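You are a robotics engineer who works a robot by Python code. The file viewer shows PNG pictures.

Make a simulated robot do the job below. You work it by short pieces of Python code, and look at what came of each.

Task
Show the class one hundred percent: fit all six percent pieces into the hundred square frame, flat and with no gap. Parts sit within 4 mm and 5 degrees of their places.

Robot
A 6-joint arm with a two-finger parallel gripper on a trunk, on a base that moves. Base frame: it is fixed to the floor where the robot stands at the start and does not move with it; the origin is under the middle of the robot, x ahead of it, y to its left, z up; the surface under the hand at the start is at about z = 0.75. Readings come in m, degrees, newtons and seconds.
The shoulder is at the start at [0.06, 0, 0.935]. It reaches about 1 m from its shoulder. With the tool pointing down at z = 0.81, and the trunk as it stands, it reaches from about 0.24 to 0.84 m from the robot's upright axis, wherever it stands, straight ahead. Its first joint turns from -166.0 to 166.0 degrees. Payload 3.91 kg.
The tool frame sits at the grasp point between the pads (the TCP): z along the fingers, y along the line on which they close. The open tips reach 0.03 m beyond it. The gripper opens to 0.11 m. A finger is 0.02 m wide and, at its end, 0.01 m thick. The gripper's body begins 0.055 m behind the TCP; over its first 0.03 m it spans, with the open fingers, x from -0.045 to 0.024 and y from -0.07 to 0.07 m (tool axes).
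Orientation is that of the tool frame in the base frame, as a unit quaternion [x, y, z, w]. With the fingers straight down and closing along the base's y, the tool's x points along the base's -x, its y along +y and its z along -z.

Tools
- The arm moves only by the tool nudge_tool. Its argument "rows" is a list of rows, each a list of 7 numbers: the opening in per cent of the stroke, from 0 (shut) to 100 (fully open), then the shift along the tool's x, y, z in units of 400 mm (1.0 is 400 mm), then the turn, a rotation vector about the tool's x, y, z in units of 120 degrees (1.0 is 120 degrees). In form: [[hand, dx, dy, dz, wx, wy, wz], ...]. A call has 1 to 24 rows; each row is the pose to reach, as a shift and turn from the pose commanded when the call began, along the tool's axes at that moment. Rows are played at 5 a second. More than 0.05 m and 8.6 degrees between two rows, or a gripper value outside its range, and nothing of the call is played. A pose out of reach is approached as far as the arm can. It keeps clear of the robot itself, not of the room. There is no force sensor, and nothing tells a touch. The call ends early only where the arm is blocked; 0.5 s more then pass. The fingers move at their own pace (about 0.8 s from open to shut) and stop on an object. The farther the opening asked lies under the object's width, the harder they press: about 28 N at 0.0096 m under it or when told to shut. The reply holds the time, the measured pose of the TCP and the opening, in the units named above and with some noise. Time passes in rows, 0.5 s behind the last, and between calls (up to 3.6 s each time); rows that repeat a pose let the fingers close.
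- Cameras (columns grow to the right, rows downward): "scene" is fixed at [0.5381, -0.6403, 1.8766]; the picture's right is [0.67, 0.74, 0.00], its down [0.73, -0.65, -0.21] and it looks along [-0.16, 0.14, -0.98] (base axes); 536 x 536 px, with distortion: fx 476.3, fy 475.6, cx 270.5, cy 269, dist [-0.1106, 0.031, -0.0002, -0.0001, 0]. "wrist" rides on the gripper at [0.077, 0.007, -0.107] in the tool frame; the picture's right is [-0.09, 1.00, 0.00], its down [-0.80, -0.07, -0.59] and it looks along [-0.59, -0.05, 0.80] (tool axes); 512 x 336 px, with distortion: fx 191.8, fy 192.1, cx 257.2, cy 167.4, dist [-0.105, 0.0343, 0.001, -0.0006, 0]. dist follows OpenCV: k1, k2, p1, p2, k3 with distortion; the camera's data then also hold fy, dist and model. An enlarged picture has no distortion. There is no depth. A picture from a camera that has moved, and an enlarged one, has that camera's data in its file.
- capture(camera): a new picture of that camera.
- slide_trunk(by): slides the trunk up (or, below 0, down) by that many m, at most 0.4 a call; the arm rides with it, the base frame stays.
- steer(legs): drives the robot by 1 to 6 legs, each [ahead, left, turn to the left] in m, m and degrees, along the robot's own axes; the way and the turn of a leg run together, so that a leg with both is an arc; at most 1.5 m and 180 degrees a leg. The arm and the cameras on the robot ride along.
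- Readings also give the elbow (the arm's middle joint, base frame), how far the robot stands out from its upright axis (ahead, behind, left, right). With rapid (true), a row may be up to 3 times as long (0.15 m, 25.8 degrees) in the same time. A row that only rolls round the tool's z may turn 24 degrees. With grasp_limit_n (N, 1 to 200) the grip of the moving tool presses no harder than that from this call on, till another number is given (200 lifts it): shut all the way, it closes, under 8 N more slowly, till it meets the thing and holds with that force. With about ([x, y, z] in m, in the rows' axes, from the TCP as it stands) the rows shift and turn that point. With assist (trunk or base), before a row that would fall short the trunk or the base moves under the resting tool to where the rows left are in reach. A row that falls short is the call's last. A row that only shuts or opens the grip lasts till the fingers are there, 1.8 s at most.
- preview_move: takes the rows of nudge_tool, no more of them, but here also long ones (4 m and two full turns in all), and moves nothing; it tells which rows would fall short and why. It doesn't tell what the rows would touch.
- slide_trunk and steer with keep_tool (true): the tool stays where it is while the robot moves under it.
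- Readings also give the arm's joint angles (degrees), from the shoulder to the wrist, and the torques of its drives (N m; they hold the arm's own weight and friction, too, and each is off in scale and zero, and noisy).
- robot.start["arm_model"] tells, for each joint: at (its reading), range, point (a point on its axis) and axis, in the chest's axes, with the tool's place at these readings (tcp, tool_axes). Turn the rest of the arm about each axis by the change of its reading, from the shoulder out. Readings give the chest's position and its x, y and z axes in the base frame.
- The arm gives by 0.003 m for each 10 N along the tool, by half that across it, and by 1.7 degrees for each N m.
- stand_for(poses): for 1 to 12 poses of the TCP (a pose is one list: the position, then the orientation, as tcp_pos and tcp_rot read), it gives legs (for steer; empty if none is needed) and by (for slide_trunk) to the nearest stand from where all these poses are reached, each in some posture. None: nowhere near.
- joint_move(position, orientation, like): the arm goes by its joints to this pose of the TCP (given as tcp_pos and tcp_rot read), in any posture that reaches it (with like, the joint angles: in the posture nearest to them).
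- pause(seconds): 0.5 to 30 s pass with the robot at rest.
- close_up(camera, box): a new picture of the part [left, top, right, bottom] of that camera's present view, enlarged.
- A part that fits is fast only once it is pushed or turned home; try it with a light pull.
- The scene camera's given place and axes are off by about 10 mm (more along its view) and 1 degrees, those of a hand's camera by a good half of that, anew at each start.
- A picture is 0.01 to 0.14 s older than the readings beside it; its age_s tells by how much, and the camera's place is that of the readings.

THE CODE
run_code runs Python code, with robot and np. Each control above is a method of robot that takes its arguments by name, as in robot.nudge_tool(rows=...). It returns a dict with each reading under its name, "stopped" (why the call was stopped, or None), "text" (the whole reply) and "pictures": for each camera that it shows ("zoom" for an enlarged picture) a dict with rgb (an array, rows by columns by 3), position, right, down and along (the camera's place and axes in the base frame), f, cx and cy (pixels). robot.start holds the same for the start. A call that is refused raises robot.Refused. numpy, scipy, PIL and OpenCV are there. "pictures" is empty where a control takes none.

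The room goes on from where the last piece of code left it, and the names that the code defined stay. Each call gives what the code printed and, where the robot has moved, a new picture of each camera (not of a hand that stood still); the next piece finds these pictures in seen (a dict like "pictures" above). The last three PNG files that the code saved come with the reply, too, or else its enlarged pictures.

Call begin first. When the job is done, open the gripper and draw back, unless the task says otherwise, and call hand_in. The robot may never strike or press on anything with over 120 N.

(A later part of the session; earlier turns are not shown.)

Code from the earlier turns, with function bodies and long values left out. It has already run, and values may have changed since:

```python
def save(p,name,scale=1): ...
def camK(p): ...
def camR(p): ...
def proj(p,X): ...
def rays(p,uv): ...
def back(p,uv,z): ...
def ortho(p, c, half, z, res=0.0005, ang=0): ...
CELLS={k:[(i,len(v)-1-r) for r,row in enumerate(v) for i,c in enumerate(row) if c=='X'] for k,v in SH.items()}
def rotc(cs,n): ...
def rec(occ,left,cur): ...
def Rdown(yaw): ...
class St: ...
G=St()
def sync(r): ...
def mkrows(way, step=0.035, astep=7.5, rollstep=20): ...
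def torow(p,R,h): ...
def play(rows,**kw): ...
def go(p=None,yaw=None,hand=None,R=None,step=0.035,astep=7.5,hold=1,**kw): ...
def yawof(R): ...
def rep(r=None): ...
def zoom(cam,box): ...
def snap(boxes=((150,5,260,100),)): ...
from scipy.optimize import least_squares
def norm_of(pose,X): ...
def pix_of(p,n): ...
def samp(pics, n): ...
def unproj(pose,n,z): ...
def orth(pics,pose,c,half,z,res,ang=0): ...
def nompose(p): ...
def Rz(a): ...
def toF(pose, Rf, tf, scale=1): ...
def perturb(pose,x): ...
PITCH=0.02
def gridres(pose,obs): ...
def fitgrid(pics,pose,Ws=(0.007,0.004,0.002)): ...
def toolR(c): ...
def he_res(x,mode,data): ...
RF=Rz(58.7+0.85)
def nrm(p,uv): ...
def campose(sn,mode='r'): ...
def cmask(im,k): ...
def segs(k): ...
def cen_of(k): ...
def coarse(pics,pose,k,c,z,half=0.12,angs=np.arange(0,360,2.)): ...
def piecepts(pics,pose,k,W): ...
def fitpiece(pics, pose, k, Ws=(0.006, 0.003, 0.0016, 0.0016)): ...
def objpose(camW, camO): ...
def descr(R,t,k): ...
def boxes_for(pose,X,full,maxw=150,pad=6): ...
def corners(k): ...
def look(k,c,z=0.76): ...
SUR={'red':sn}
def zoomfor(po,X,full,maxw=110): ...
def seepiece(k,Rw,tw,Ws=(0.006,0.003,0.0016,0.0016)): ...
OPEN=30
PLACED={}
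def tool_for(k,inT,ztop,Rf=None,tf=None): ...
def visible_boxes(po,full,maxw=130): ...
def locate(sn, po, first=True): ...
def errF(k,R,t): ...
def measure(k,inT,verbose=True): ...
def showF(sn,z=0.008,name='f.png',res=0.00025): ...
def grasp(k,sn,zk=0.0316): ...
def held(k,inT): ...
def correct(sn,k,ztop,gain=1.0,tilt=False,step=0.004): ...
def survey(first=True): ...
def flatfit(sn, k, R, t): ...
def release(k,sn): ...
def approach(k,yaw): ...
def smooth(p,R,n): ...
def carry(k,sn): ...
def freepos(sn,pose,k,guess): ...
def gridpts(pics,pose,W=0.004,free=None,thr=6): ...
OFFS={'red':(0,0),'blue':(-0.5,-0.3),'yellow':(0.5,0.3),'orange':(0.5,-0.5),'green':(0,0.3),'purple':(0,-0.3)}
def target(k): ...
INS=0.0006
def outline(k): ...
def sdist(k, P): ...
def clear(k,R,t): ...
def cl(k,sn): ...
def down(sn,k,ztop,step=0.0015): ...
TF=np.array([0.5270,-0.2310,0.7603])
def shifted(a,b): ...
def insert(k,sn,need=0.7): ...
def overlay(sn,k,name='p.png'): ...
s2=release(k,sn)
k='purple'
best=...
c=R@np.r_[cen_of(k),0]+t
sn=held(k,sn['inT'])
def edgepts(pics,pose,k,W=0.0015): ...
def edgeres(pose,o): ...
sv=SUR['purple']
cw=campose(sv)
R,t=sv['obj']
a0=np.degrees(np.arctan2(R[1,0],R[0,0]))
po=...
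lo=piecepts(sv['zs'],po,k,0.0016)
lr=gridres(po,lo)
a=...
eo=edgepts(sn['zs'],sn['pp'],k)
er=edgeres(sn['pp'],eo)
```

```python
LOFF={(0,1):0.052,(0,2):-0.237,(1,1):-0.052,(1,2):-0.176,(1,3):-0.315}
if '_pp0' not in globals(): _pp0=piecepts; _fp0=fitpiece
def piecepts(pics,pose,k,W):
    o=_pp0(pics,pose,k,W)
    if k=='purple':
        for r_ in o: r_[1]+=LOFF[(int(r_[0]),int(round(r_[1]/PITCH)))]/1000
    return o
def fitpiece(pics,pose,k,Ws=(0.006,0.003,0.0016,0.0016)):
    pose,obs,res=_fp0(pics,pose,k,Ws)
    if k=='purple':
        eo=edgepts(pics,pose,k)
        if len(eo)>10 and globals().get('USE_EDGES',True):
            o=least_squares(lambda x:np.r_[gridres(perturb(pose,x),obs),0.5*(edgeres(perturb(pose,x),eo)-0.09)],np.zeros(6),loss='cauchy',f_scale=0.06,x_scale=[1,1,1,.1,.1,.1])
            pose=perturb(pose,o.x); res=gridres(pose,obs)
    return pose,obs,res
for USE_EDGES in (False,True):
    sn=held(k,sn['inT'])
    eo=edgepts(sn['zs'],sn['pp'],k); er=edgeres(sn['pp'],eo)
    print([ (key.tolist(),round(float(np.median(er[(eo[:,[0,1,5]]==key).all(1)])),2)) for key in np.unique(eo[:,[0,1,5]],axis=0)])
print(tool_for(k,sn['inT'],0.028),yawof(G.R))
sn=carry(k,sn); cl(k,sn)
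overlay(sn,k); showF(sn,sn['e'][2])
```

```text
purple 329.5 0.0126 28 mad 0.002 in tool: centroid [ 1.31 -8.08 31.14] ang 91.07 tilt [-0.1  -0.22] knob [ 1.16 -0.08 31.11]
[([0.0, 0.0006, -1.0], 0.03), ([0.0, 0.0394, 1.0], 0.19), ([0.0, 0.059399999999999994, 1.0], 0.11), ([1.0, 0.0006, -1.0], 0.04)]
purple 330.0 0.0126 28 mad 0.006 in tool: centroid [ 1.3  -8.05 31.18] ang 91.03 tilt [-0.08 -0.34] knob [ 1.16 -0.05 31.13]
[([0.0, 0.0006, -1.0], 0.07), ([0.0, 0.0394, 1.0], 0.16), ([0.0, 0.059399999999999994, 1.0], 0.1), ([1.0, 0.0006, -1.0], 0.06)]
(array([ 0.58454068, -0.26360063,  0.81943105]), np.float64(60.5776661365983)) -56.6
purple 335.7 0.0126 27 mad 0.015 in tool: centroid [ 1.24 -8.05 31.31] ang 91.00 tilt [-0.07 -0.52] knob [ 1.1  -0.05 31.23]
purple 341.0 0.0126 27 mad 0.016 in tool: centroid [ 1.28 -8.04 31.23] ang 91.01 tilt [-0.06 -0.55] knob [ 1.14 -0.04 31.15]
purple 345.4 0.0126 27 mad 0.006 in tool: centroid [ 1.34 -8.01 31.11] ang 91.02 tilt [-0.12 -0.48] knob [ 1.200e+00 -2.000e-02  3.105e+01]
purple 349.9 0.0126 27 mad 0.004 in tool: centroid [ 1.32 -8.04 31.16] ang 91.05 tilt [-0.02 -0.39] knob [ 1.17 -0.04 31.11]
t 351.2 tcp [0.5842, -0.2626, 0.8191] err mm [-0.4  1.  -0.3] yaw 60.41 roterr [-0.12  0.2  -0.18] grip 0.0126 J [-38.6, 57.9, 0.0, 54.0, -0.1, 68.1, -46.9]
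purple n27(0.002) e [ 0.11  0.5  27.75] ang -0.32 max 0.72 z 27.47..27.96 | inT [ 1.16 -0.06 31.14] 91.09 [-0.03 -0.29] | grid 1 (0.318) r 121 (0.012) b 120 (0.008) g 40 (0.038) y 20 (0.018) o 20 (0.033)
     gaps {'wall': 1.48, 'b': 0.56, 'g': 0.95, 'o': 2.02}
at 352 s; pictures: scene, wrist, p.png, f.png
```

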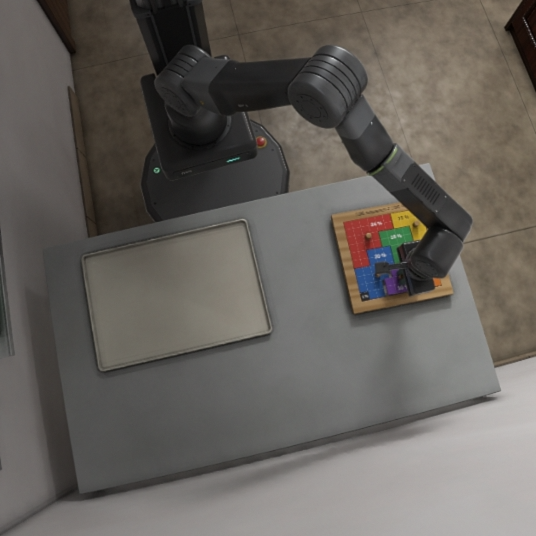

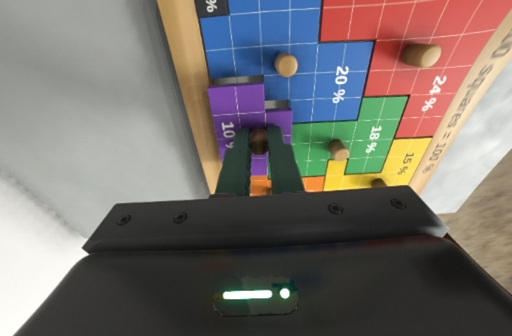

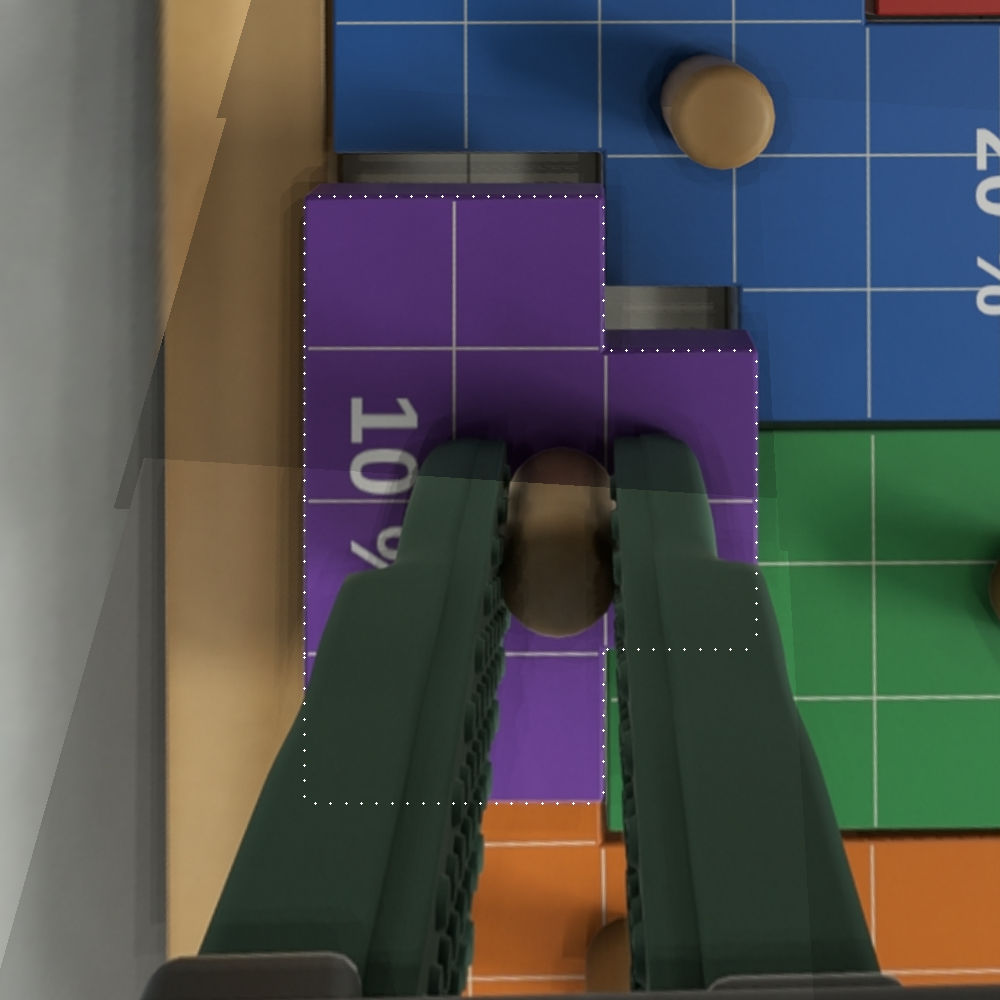

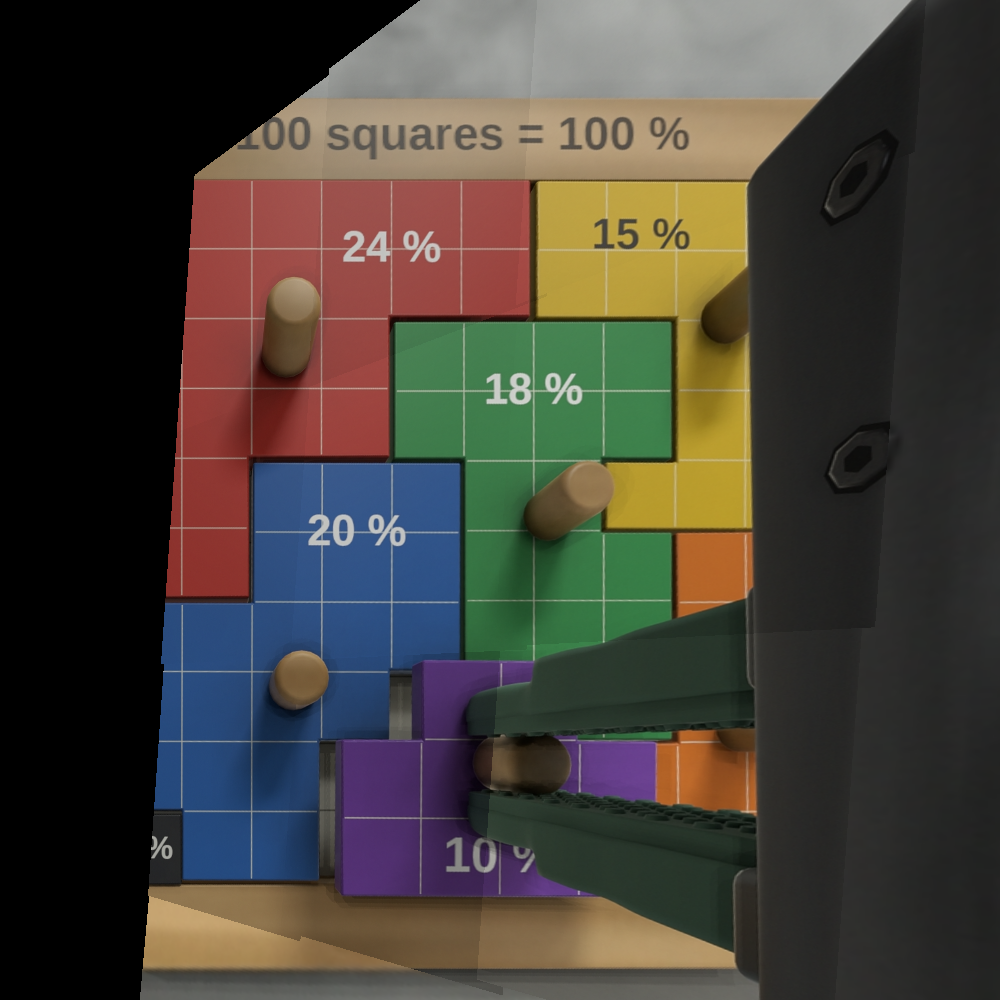

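```python
USE_EDGES=False
sn=correct(sn,k,0.0200,gain=0.7)
sn=insert(k,sn,need=0.6); showF(sn)
```

```text
purple n27(0.001) e [ 0.17  0.63 19.68] ang 0.12 max 0.71 z 19.38..19.95 | inT [ 1.19 -0.08 31.09] 91.15 [-0.08 -0.17] | grid 1 (0.187) r 121 (0.009) b 120 (0.007) g 36 (0.039) y 11 (0.028) o 10 (0.106)
     gaps {'wall': 1.75, 'b': 0.56, 'g': 1.05, 'o': 2.0}
purple n27(0.001) e [ 0.09  0.07 18.54] ang 0.12 max 0.17 z 18.21..18.84 | inT [ 1.18 -0.08 31.11] 91.15 [-0.11 -0.19] | grid 1 (0.166) r 121 (0.015) b 119 (0.007) g 39 (0.033) y 11 (0.022) o 10 (0.113)
     gaps {'wall': 1.19, 'b': 1.11, 'g': 1.14, 'o': 2.08}
purple n27(0.001) e [ 0.09  0.36 14.46] ang 0.11 max 0.44 z 14.09..14.78 | inT [ 1.18 -0.08 31.1 ] 91.15 [-0.11 -0.18] | grid 1 (0.090) r 118 (0.007) b 118 (0.008) g 36 (0.010) y 7 (0.027) o 8 (0.063)
     gaps {'wall': 1.49, 'b': 0.82, 'g': 1.14, 'o': 2.08}
purple n27(0.002) e [ 0.9  -0.49 10.56] ang 0.10 max 0.96 z 10.11..10.92 | inT [ 1.18 -0.08 31.11] 91.16 [-0.11 -0.18] | grid 1 (0.128) r 107 (0.016) b 118 (0.020) g 37 (0.274) y 5 (0.110) o 7 (0.114)
     gaps {'wall': 0.64, 'b': 1.67, 'g': 0.34, 'o': 1.28}
purple n27(0.002) e [ 0.5  -0.7   9.04] ang 0.11 max 0.78 z 8.69..9.33 | inT [ 1.18 -0.08 31.11] 91.15 [-0.1  -0.17] | grid 1 (0.060) r 109 (0.017) b 118 (0.024) g 36 (0.315) y 5 (0.114) o 5 (0.127)
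     gaps {'wall': 0.42, 'b': 1.88, 'g': 0.74, 'o': 1.68}
at 359 s; pictures: scene, wrist, f.png
```

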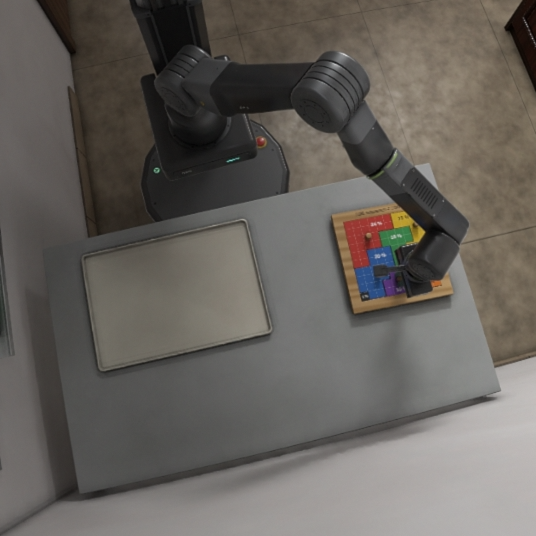

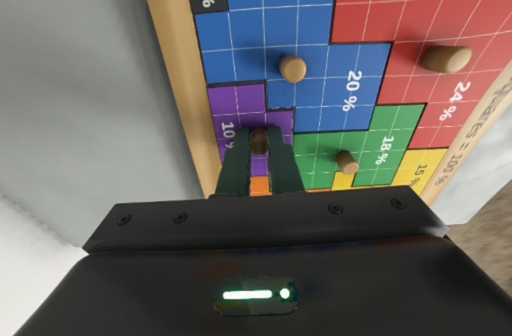

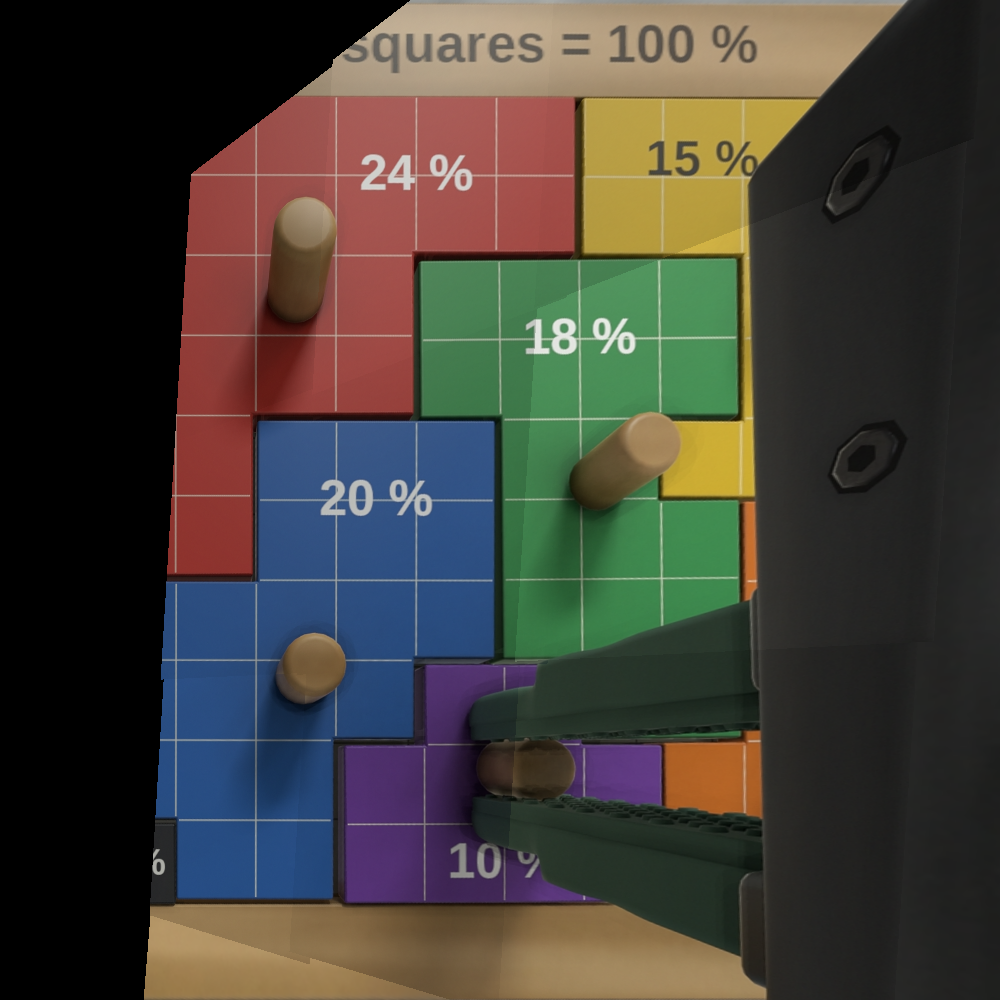

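```python
sn=correct(sn,k,0.0085,gain=0.5,step=0.002); cl(k,sn)
s2=release(k,sn)
go([G.p[0],G.p[1],0.87],hand=OPEN)
go([0.535,-0.235,0.885],-30,hand=100,hold=4)
OFFS={q:(0,0) for q in OFFS}
s2=survey()
for q in list(PLACED): PLACED[q]=flatfit(s2,q,*PLACED[q])
for q in PLACED: print(q,clear(q,*PLACED[q]))
showF(s2)
```

```text
purple n27(0.002) e [-0.43 -0.04  9.12] ang 0.10 max 0.48 z 8.76..9.42 | inT [ 1.17 -0.08 31.11] 91.15 [-0.09 -0.17] | grid 1 (0.009) r 113 (0.015) b 119 (0.019) g 37 (0.259) y 5 (0.073) o 5 (0.191)
     gaps {'wall': 1.09, 'b': 1.22, 'g': 1.67, 'o': 2.6}
grid 0 (0.000) r 142 (0.019) b 123 (0.046) g 47 (0.202) y 44 (0.039) o 36 (0.050)
frame [ 0.5278 -0.2306  0.7609] 59.53
purple free fit n51(0.003) e [-0.43 -0.43  8.97] ang 0.15 max 0.54 z 8.86..9.04
   flat fit [-0.46 -0.42  0.14  9.05] mad 0.005
grid 1 (0.457) r 158 (0.010) b 122 (0.037) g 109 (0.172) y 75 (0.029) o 61 (0.041) p 51 (0.518)
frame [ 0.5291 -0.2305  0.7594] 59.57
red free fit n158(0.005) e [-1.05  1.02  8.06] ang -0.05 max 1.10 z 7.94..8.19
   flat fit [-1.04  1.01 -0.06  8.12] mad 0.007
blue free fit n122(0.007) e [-1.01 -0.05  8.12] ang -0.08 max 1.08 z 8.03..8.19
   flat fit [-0.98 -0.   -0.08  8.22] mad 0.007
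green free fit n109(0.005) e [0.25 0.33 8.11] ang 0.56 max 0.88 z 8.09..8.13
   flat fit [0.25 0.33 0.56 8.09] mad 0.006
yellow free fit n75(0.002) e [0.48 0.45 8.05] ang -0.27 max 0.71 z 8.01..8.10
   flat fit [ 0.48  0.46 -0.27  8.03] mad 0.003
orange free fit n61(0.017) e [ 1.5  -0.8   6.74] ang 0.08 max 1.57 z 5.88..7.57
   flat fit [ 1.03 -0.09  0.33  8.12] mad 0.007
purple free fit n51(0.006) e [-0.06  0.27  9.6 ] ang 0.14 max 0.37 z 9.55..9.63
   flat fit [-0.07  0.26  0.16  9.59] mad 0.008
red {'wall': 0.29, 'b': 1.36, 'g': 1.87, 'y': 2.72}
blue {'wall': 0.37, 'blk': 0.85, 'r': 1.36, 'g': 1.13, 'p': 0.88}
green {'r': 1.85, 'b': 1.15, 'y': 1.05, 'o': 1.37, 'p': 1.04}
yellow {'wall': 0.69, 'r': 2.72, 'g': 1.03, 'o': 1.51}
orange {'wall': 0.12, 'g': 1.37, 'y': 1.5, 'p': 2.34}
purple {'wall': 1.55, 'b': 0.87, 'g': 1.03, 'o': 2.34}
at 368 s; pictures: scene, wrist, f.png
```

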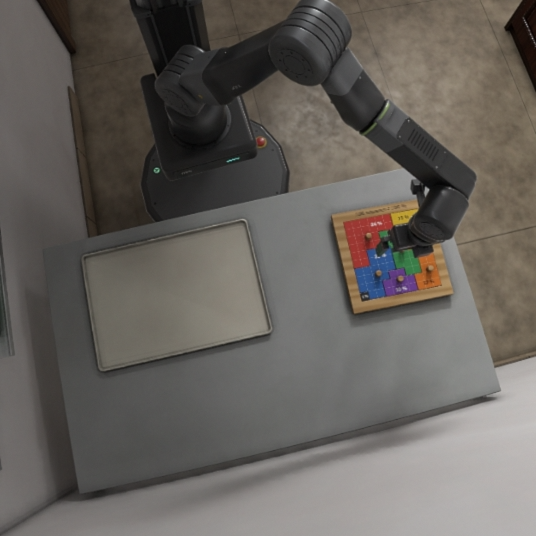

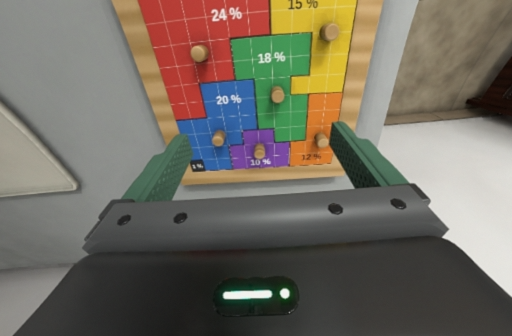

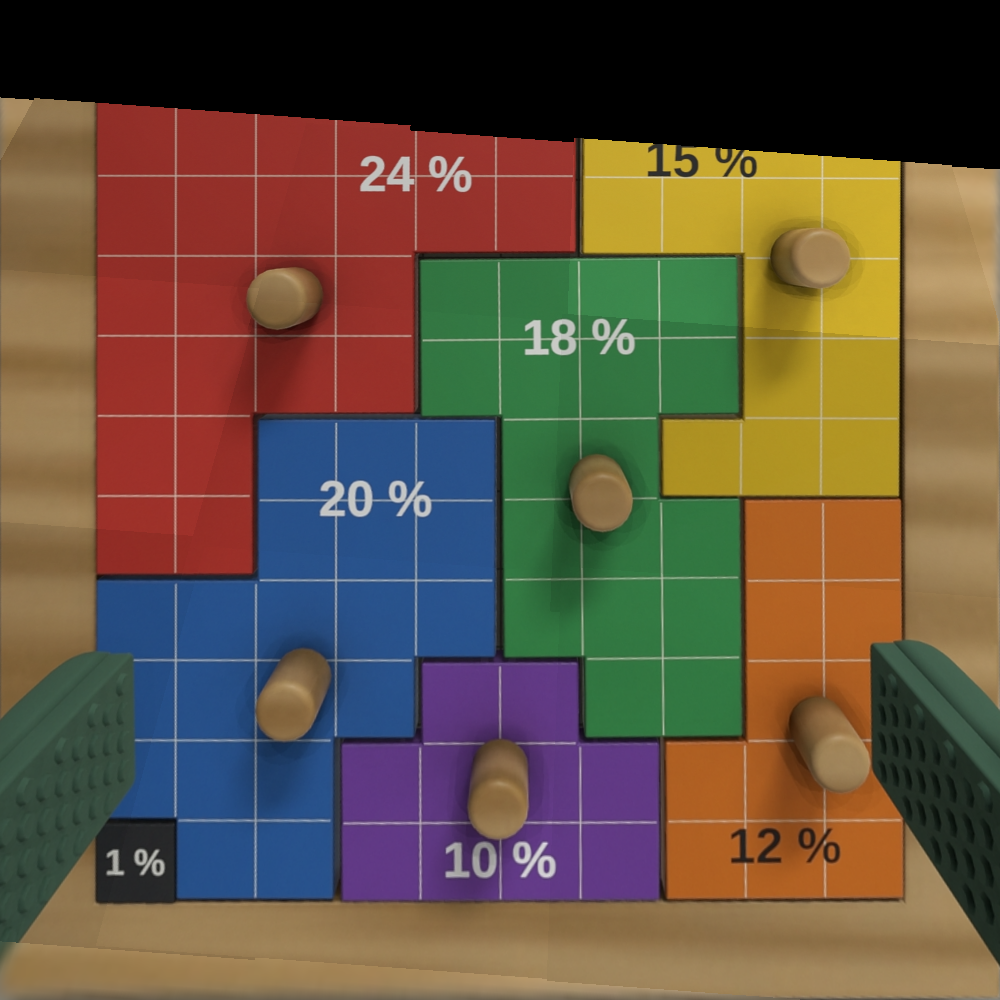

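```python
keepP=PLACED.pop('purple')
sA=s2; sA['pose'],info=locate(sA,sA['pose'],False); print(info)
go(TF+RF@np.array([0.0,-0.05,0])+[0,0,0.12],60,hold=0)
go(TF+RF@np.array([0.0,-0.045,0])+[0,0,0.125],150,hold=3); rep()
sB=survey()
PLACED['purple']=keepP
def tri(k):
    pps=[_fp0(q['zs'],toF(q['pose'],*PLACED[k]),k,(0.003,0.0016,0.0016))[0] for q in (sA,sB)]
    S=set(CELLS[k]); out=[]
    for i in range(7):
        for j in range(7):
            if sum((i-a,j-b) in S for a in (0,1) for b in (0,1))>=3:
                X=np.array([i*PITCH,j*PITCH,0]); A=np.zeros((3,3));b=np.zeros(3)
                for q,pp in zip((sA,sB),pps):
                    d=np.r_[norm_of(pp,X),1]@q['pose'][0]; d/=np.linalg.norm(d); M=np.eye(3)-np.outer(d,d); A+=M; b+=M@q['pose'][1]
                Y=np.linalg.solve(A,b); Rt_,tt=target(k); out.append((Y-(Rt_@X+tt))*1000)
    out=np.array(out); print(k,'n',len(out),'xy offset',np.round(out[:,:2].mean(0),2),'max',np.round(np.linalg.norm(out[:,:2],axis=1).max(),2),'height %.2f..%.2f'%(out[:,2].min(),out[:,2].max()))
for q in ('blue','green','orange','purple'): tri(q)
showF(sB,0.008)
```

```text
grid 1 (0.458) r 158 (0.007) b 122 (0.007) g 109 (0.006) y 75 (0.002) o 62 (0.006)
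t 374.1 tcp [0.5669, -0.2514, 0.8852] err mm [ 1.1  2.4 -0.1] yaw 149.98 roterr [-0.08  0.14 -0.02] grip 0.1101 J [-39.9, 51.6, 0.0, 54.8, 0.0, 73.8, -135.2]
grid 1 (0.718) r 158 (0.016) b 129 (0.015) g 24 (0.021) y 11 (0.004) o 67 (0.018)
frame [ 0.5268 -0.23    0.7594] 59.51
blue n 14 xy offset [-0.99 -0.01] max 1.04 height 8.15..8.21
green n 12 xy offset [0.24 0.34] max 0.84 height 8.05..8.13
orange n 6 xy offset [ 1.07 -0.1 ] max 1.29 height 8.07..8.18
purple n 6 xy offset [-0.1  -0.65] max 0.79 height 8.05..8.10
at 375 s; pictures: scene, wrist, f.png
```

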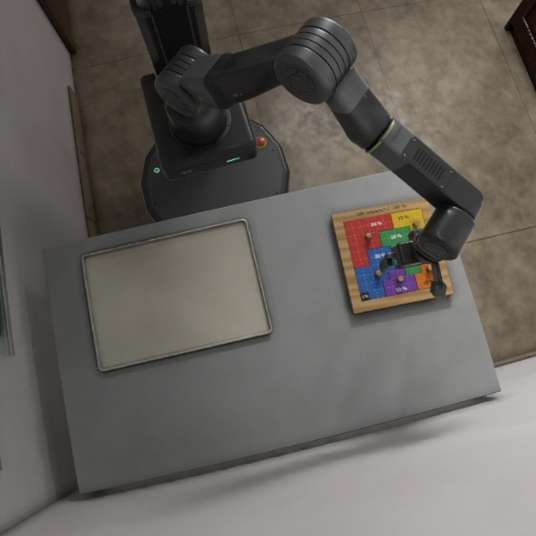

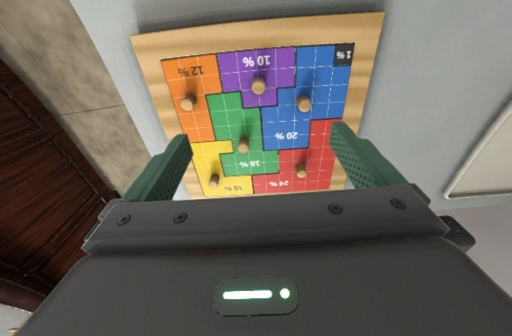

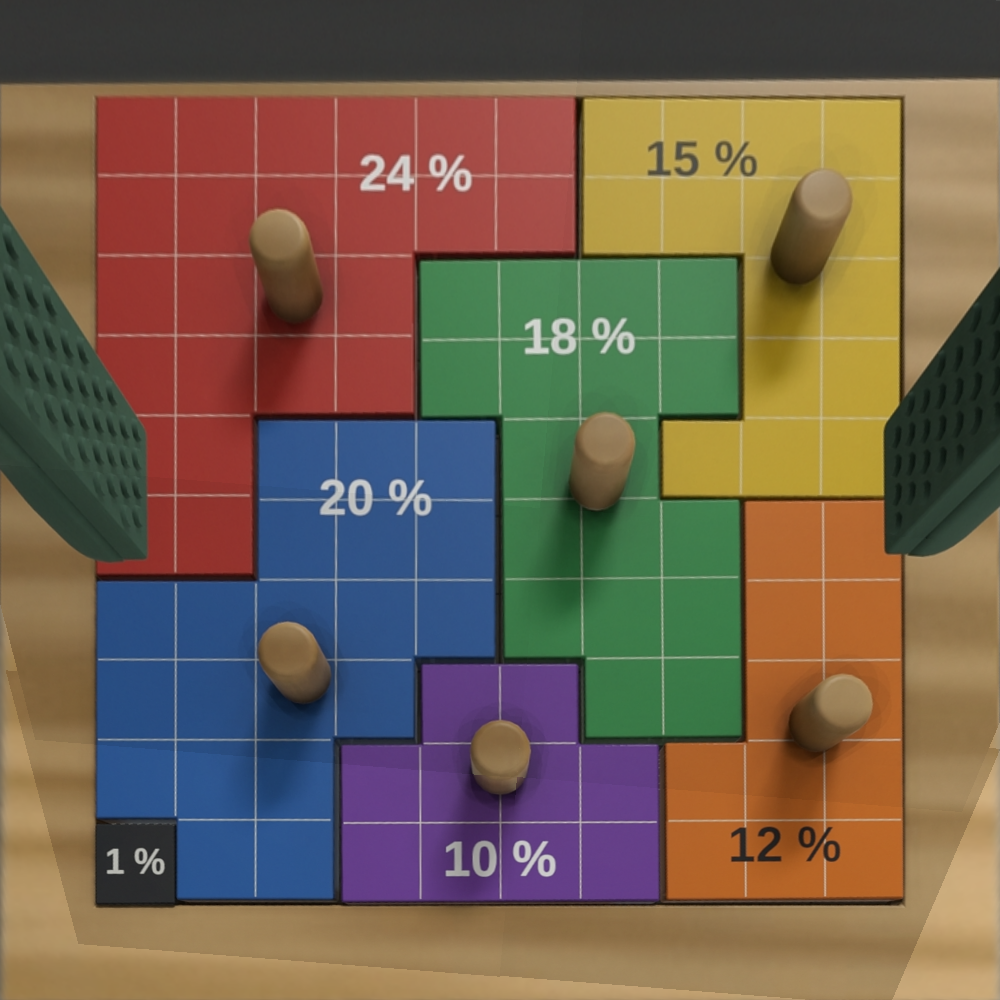

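```python
go([G.p[0],G.p[1],0.98],hold=0)
go([0.42,-0.40,1.03],60,hold=0)
go([0.25,-0.53,1.08],-25,hand=100,hold=2); rep()
robot.pause(seconds=2)
z=zoom('scene',(320,185,465,330))
```

```text
t 382.0 tcp [0.2487, -0.5259, 1.0786] err mm [-1.3  4.1 -1.4] yaw -24.96 roterr [-0.14 -0.09  0.04] grip 0.1101 J [-6.4, 6.8, 0.0, 88.5, -0.2, 84.5, 6.2]
at 384 s; pictures: scene, wrist, 1780_zoom.png
```

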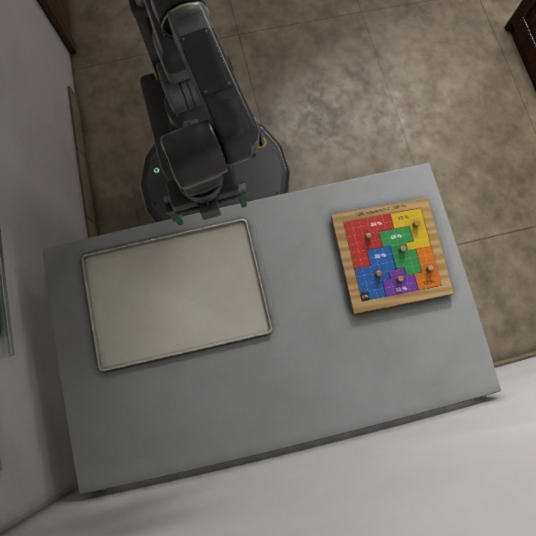

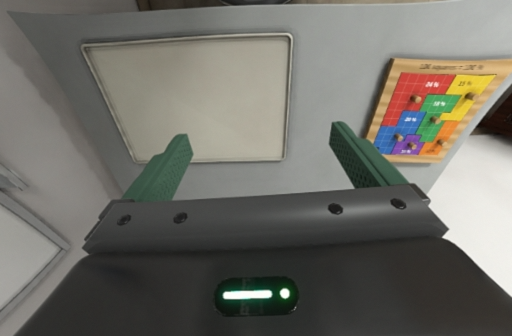

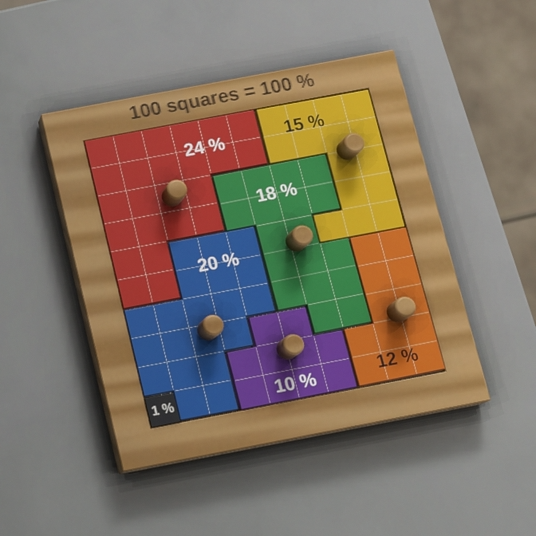

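Request:
hand_in()

```text
Handed in.
```

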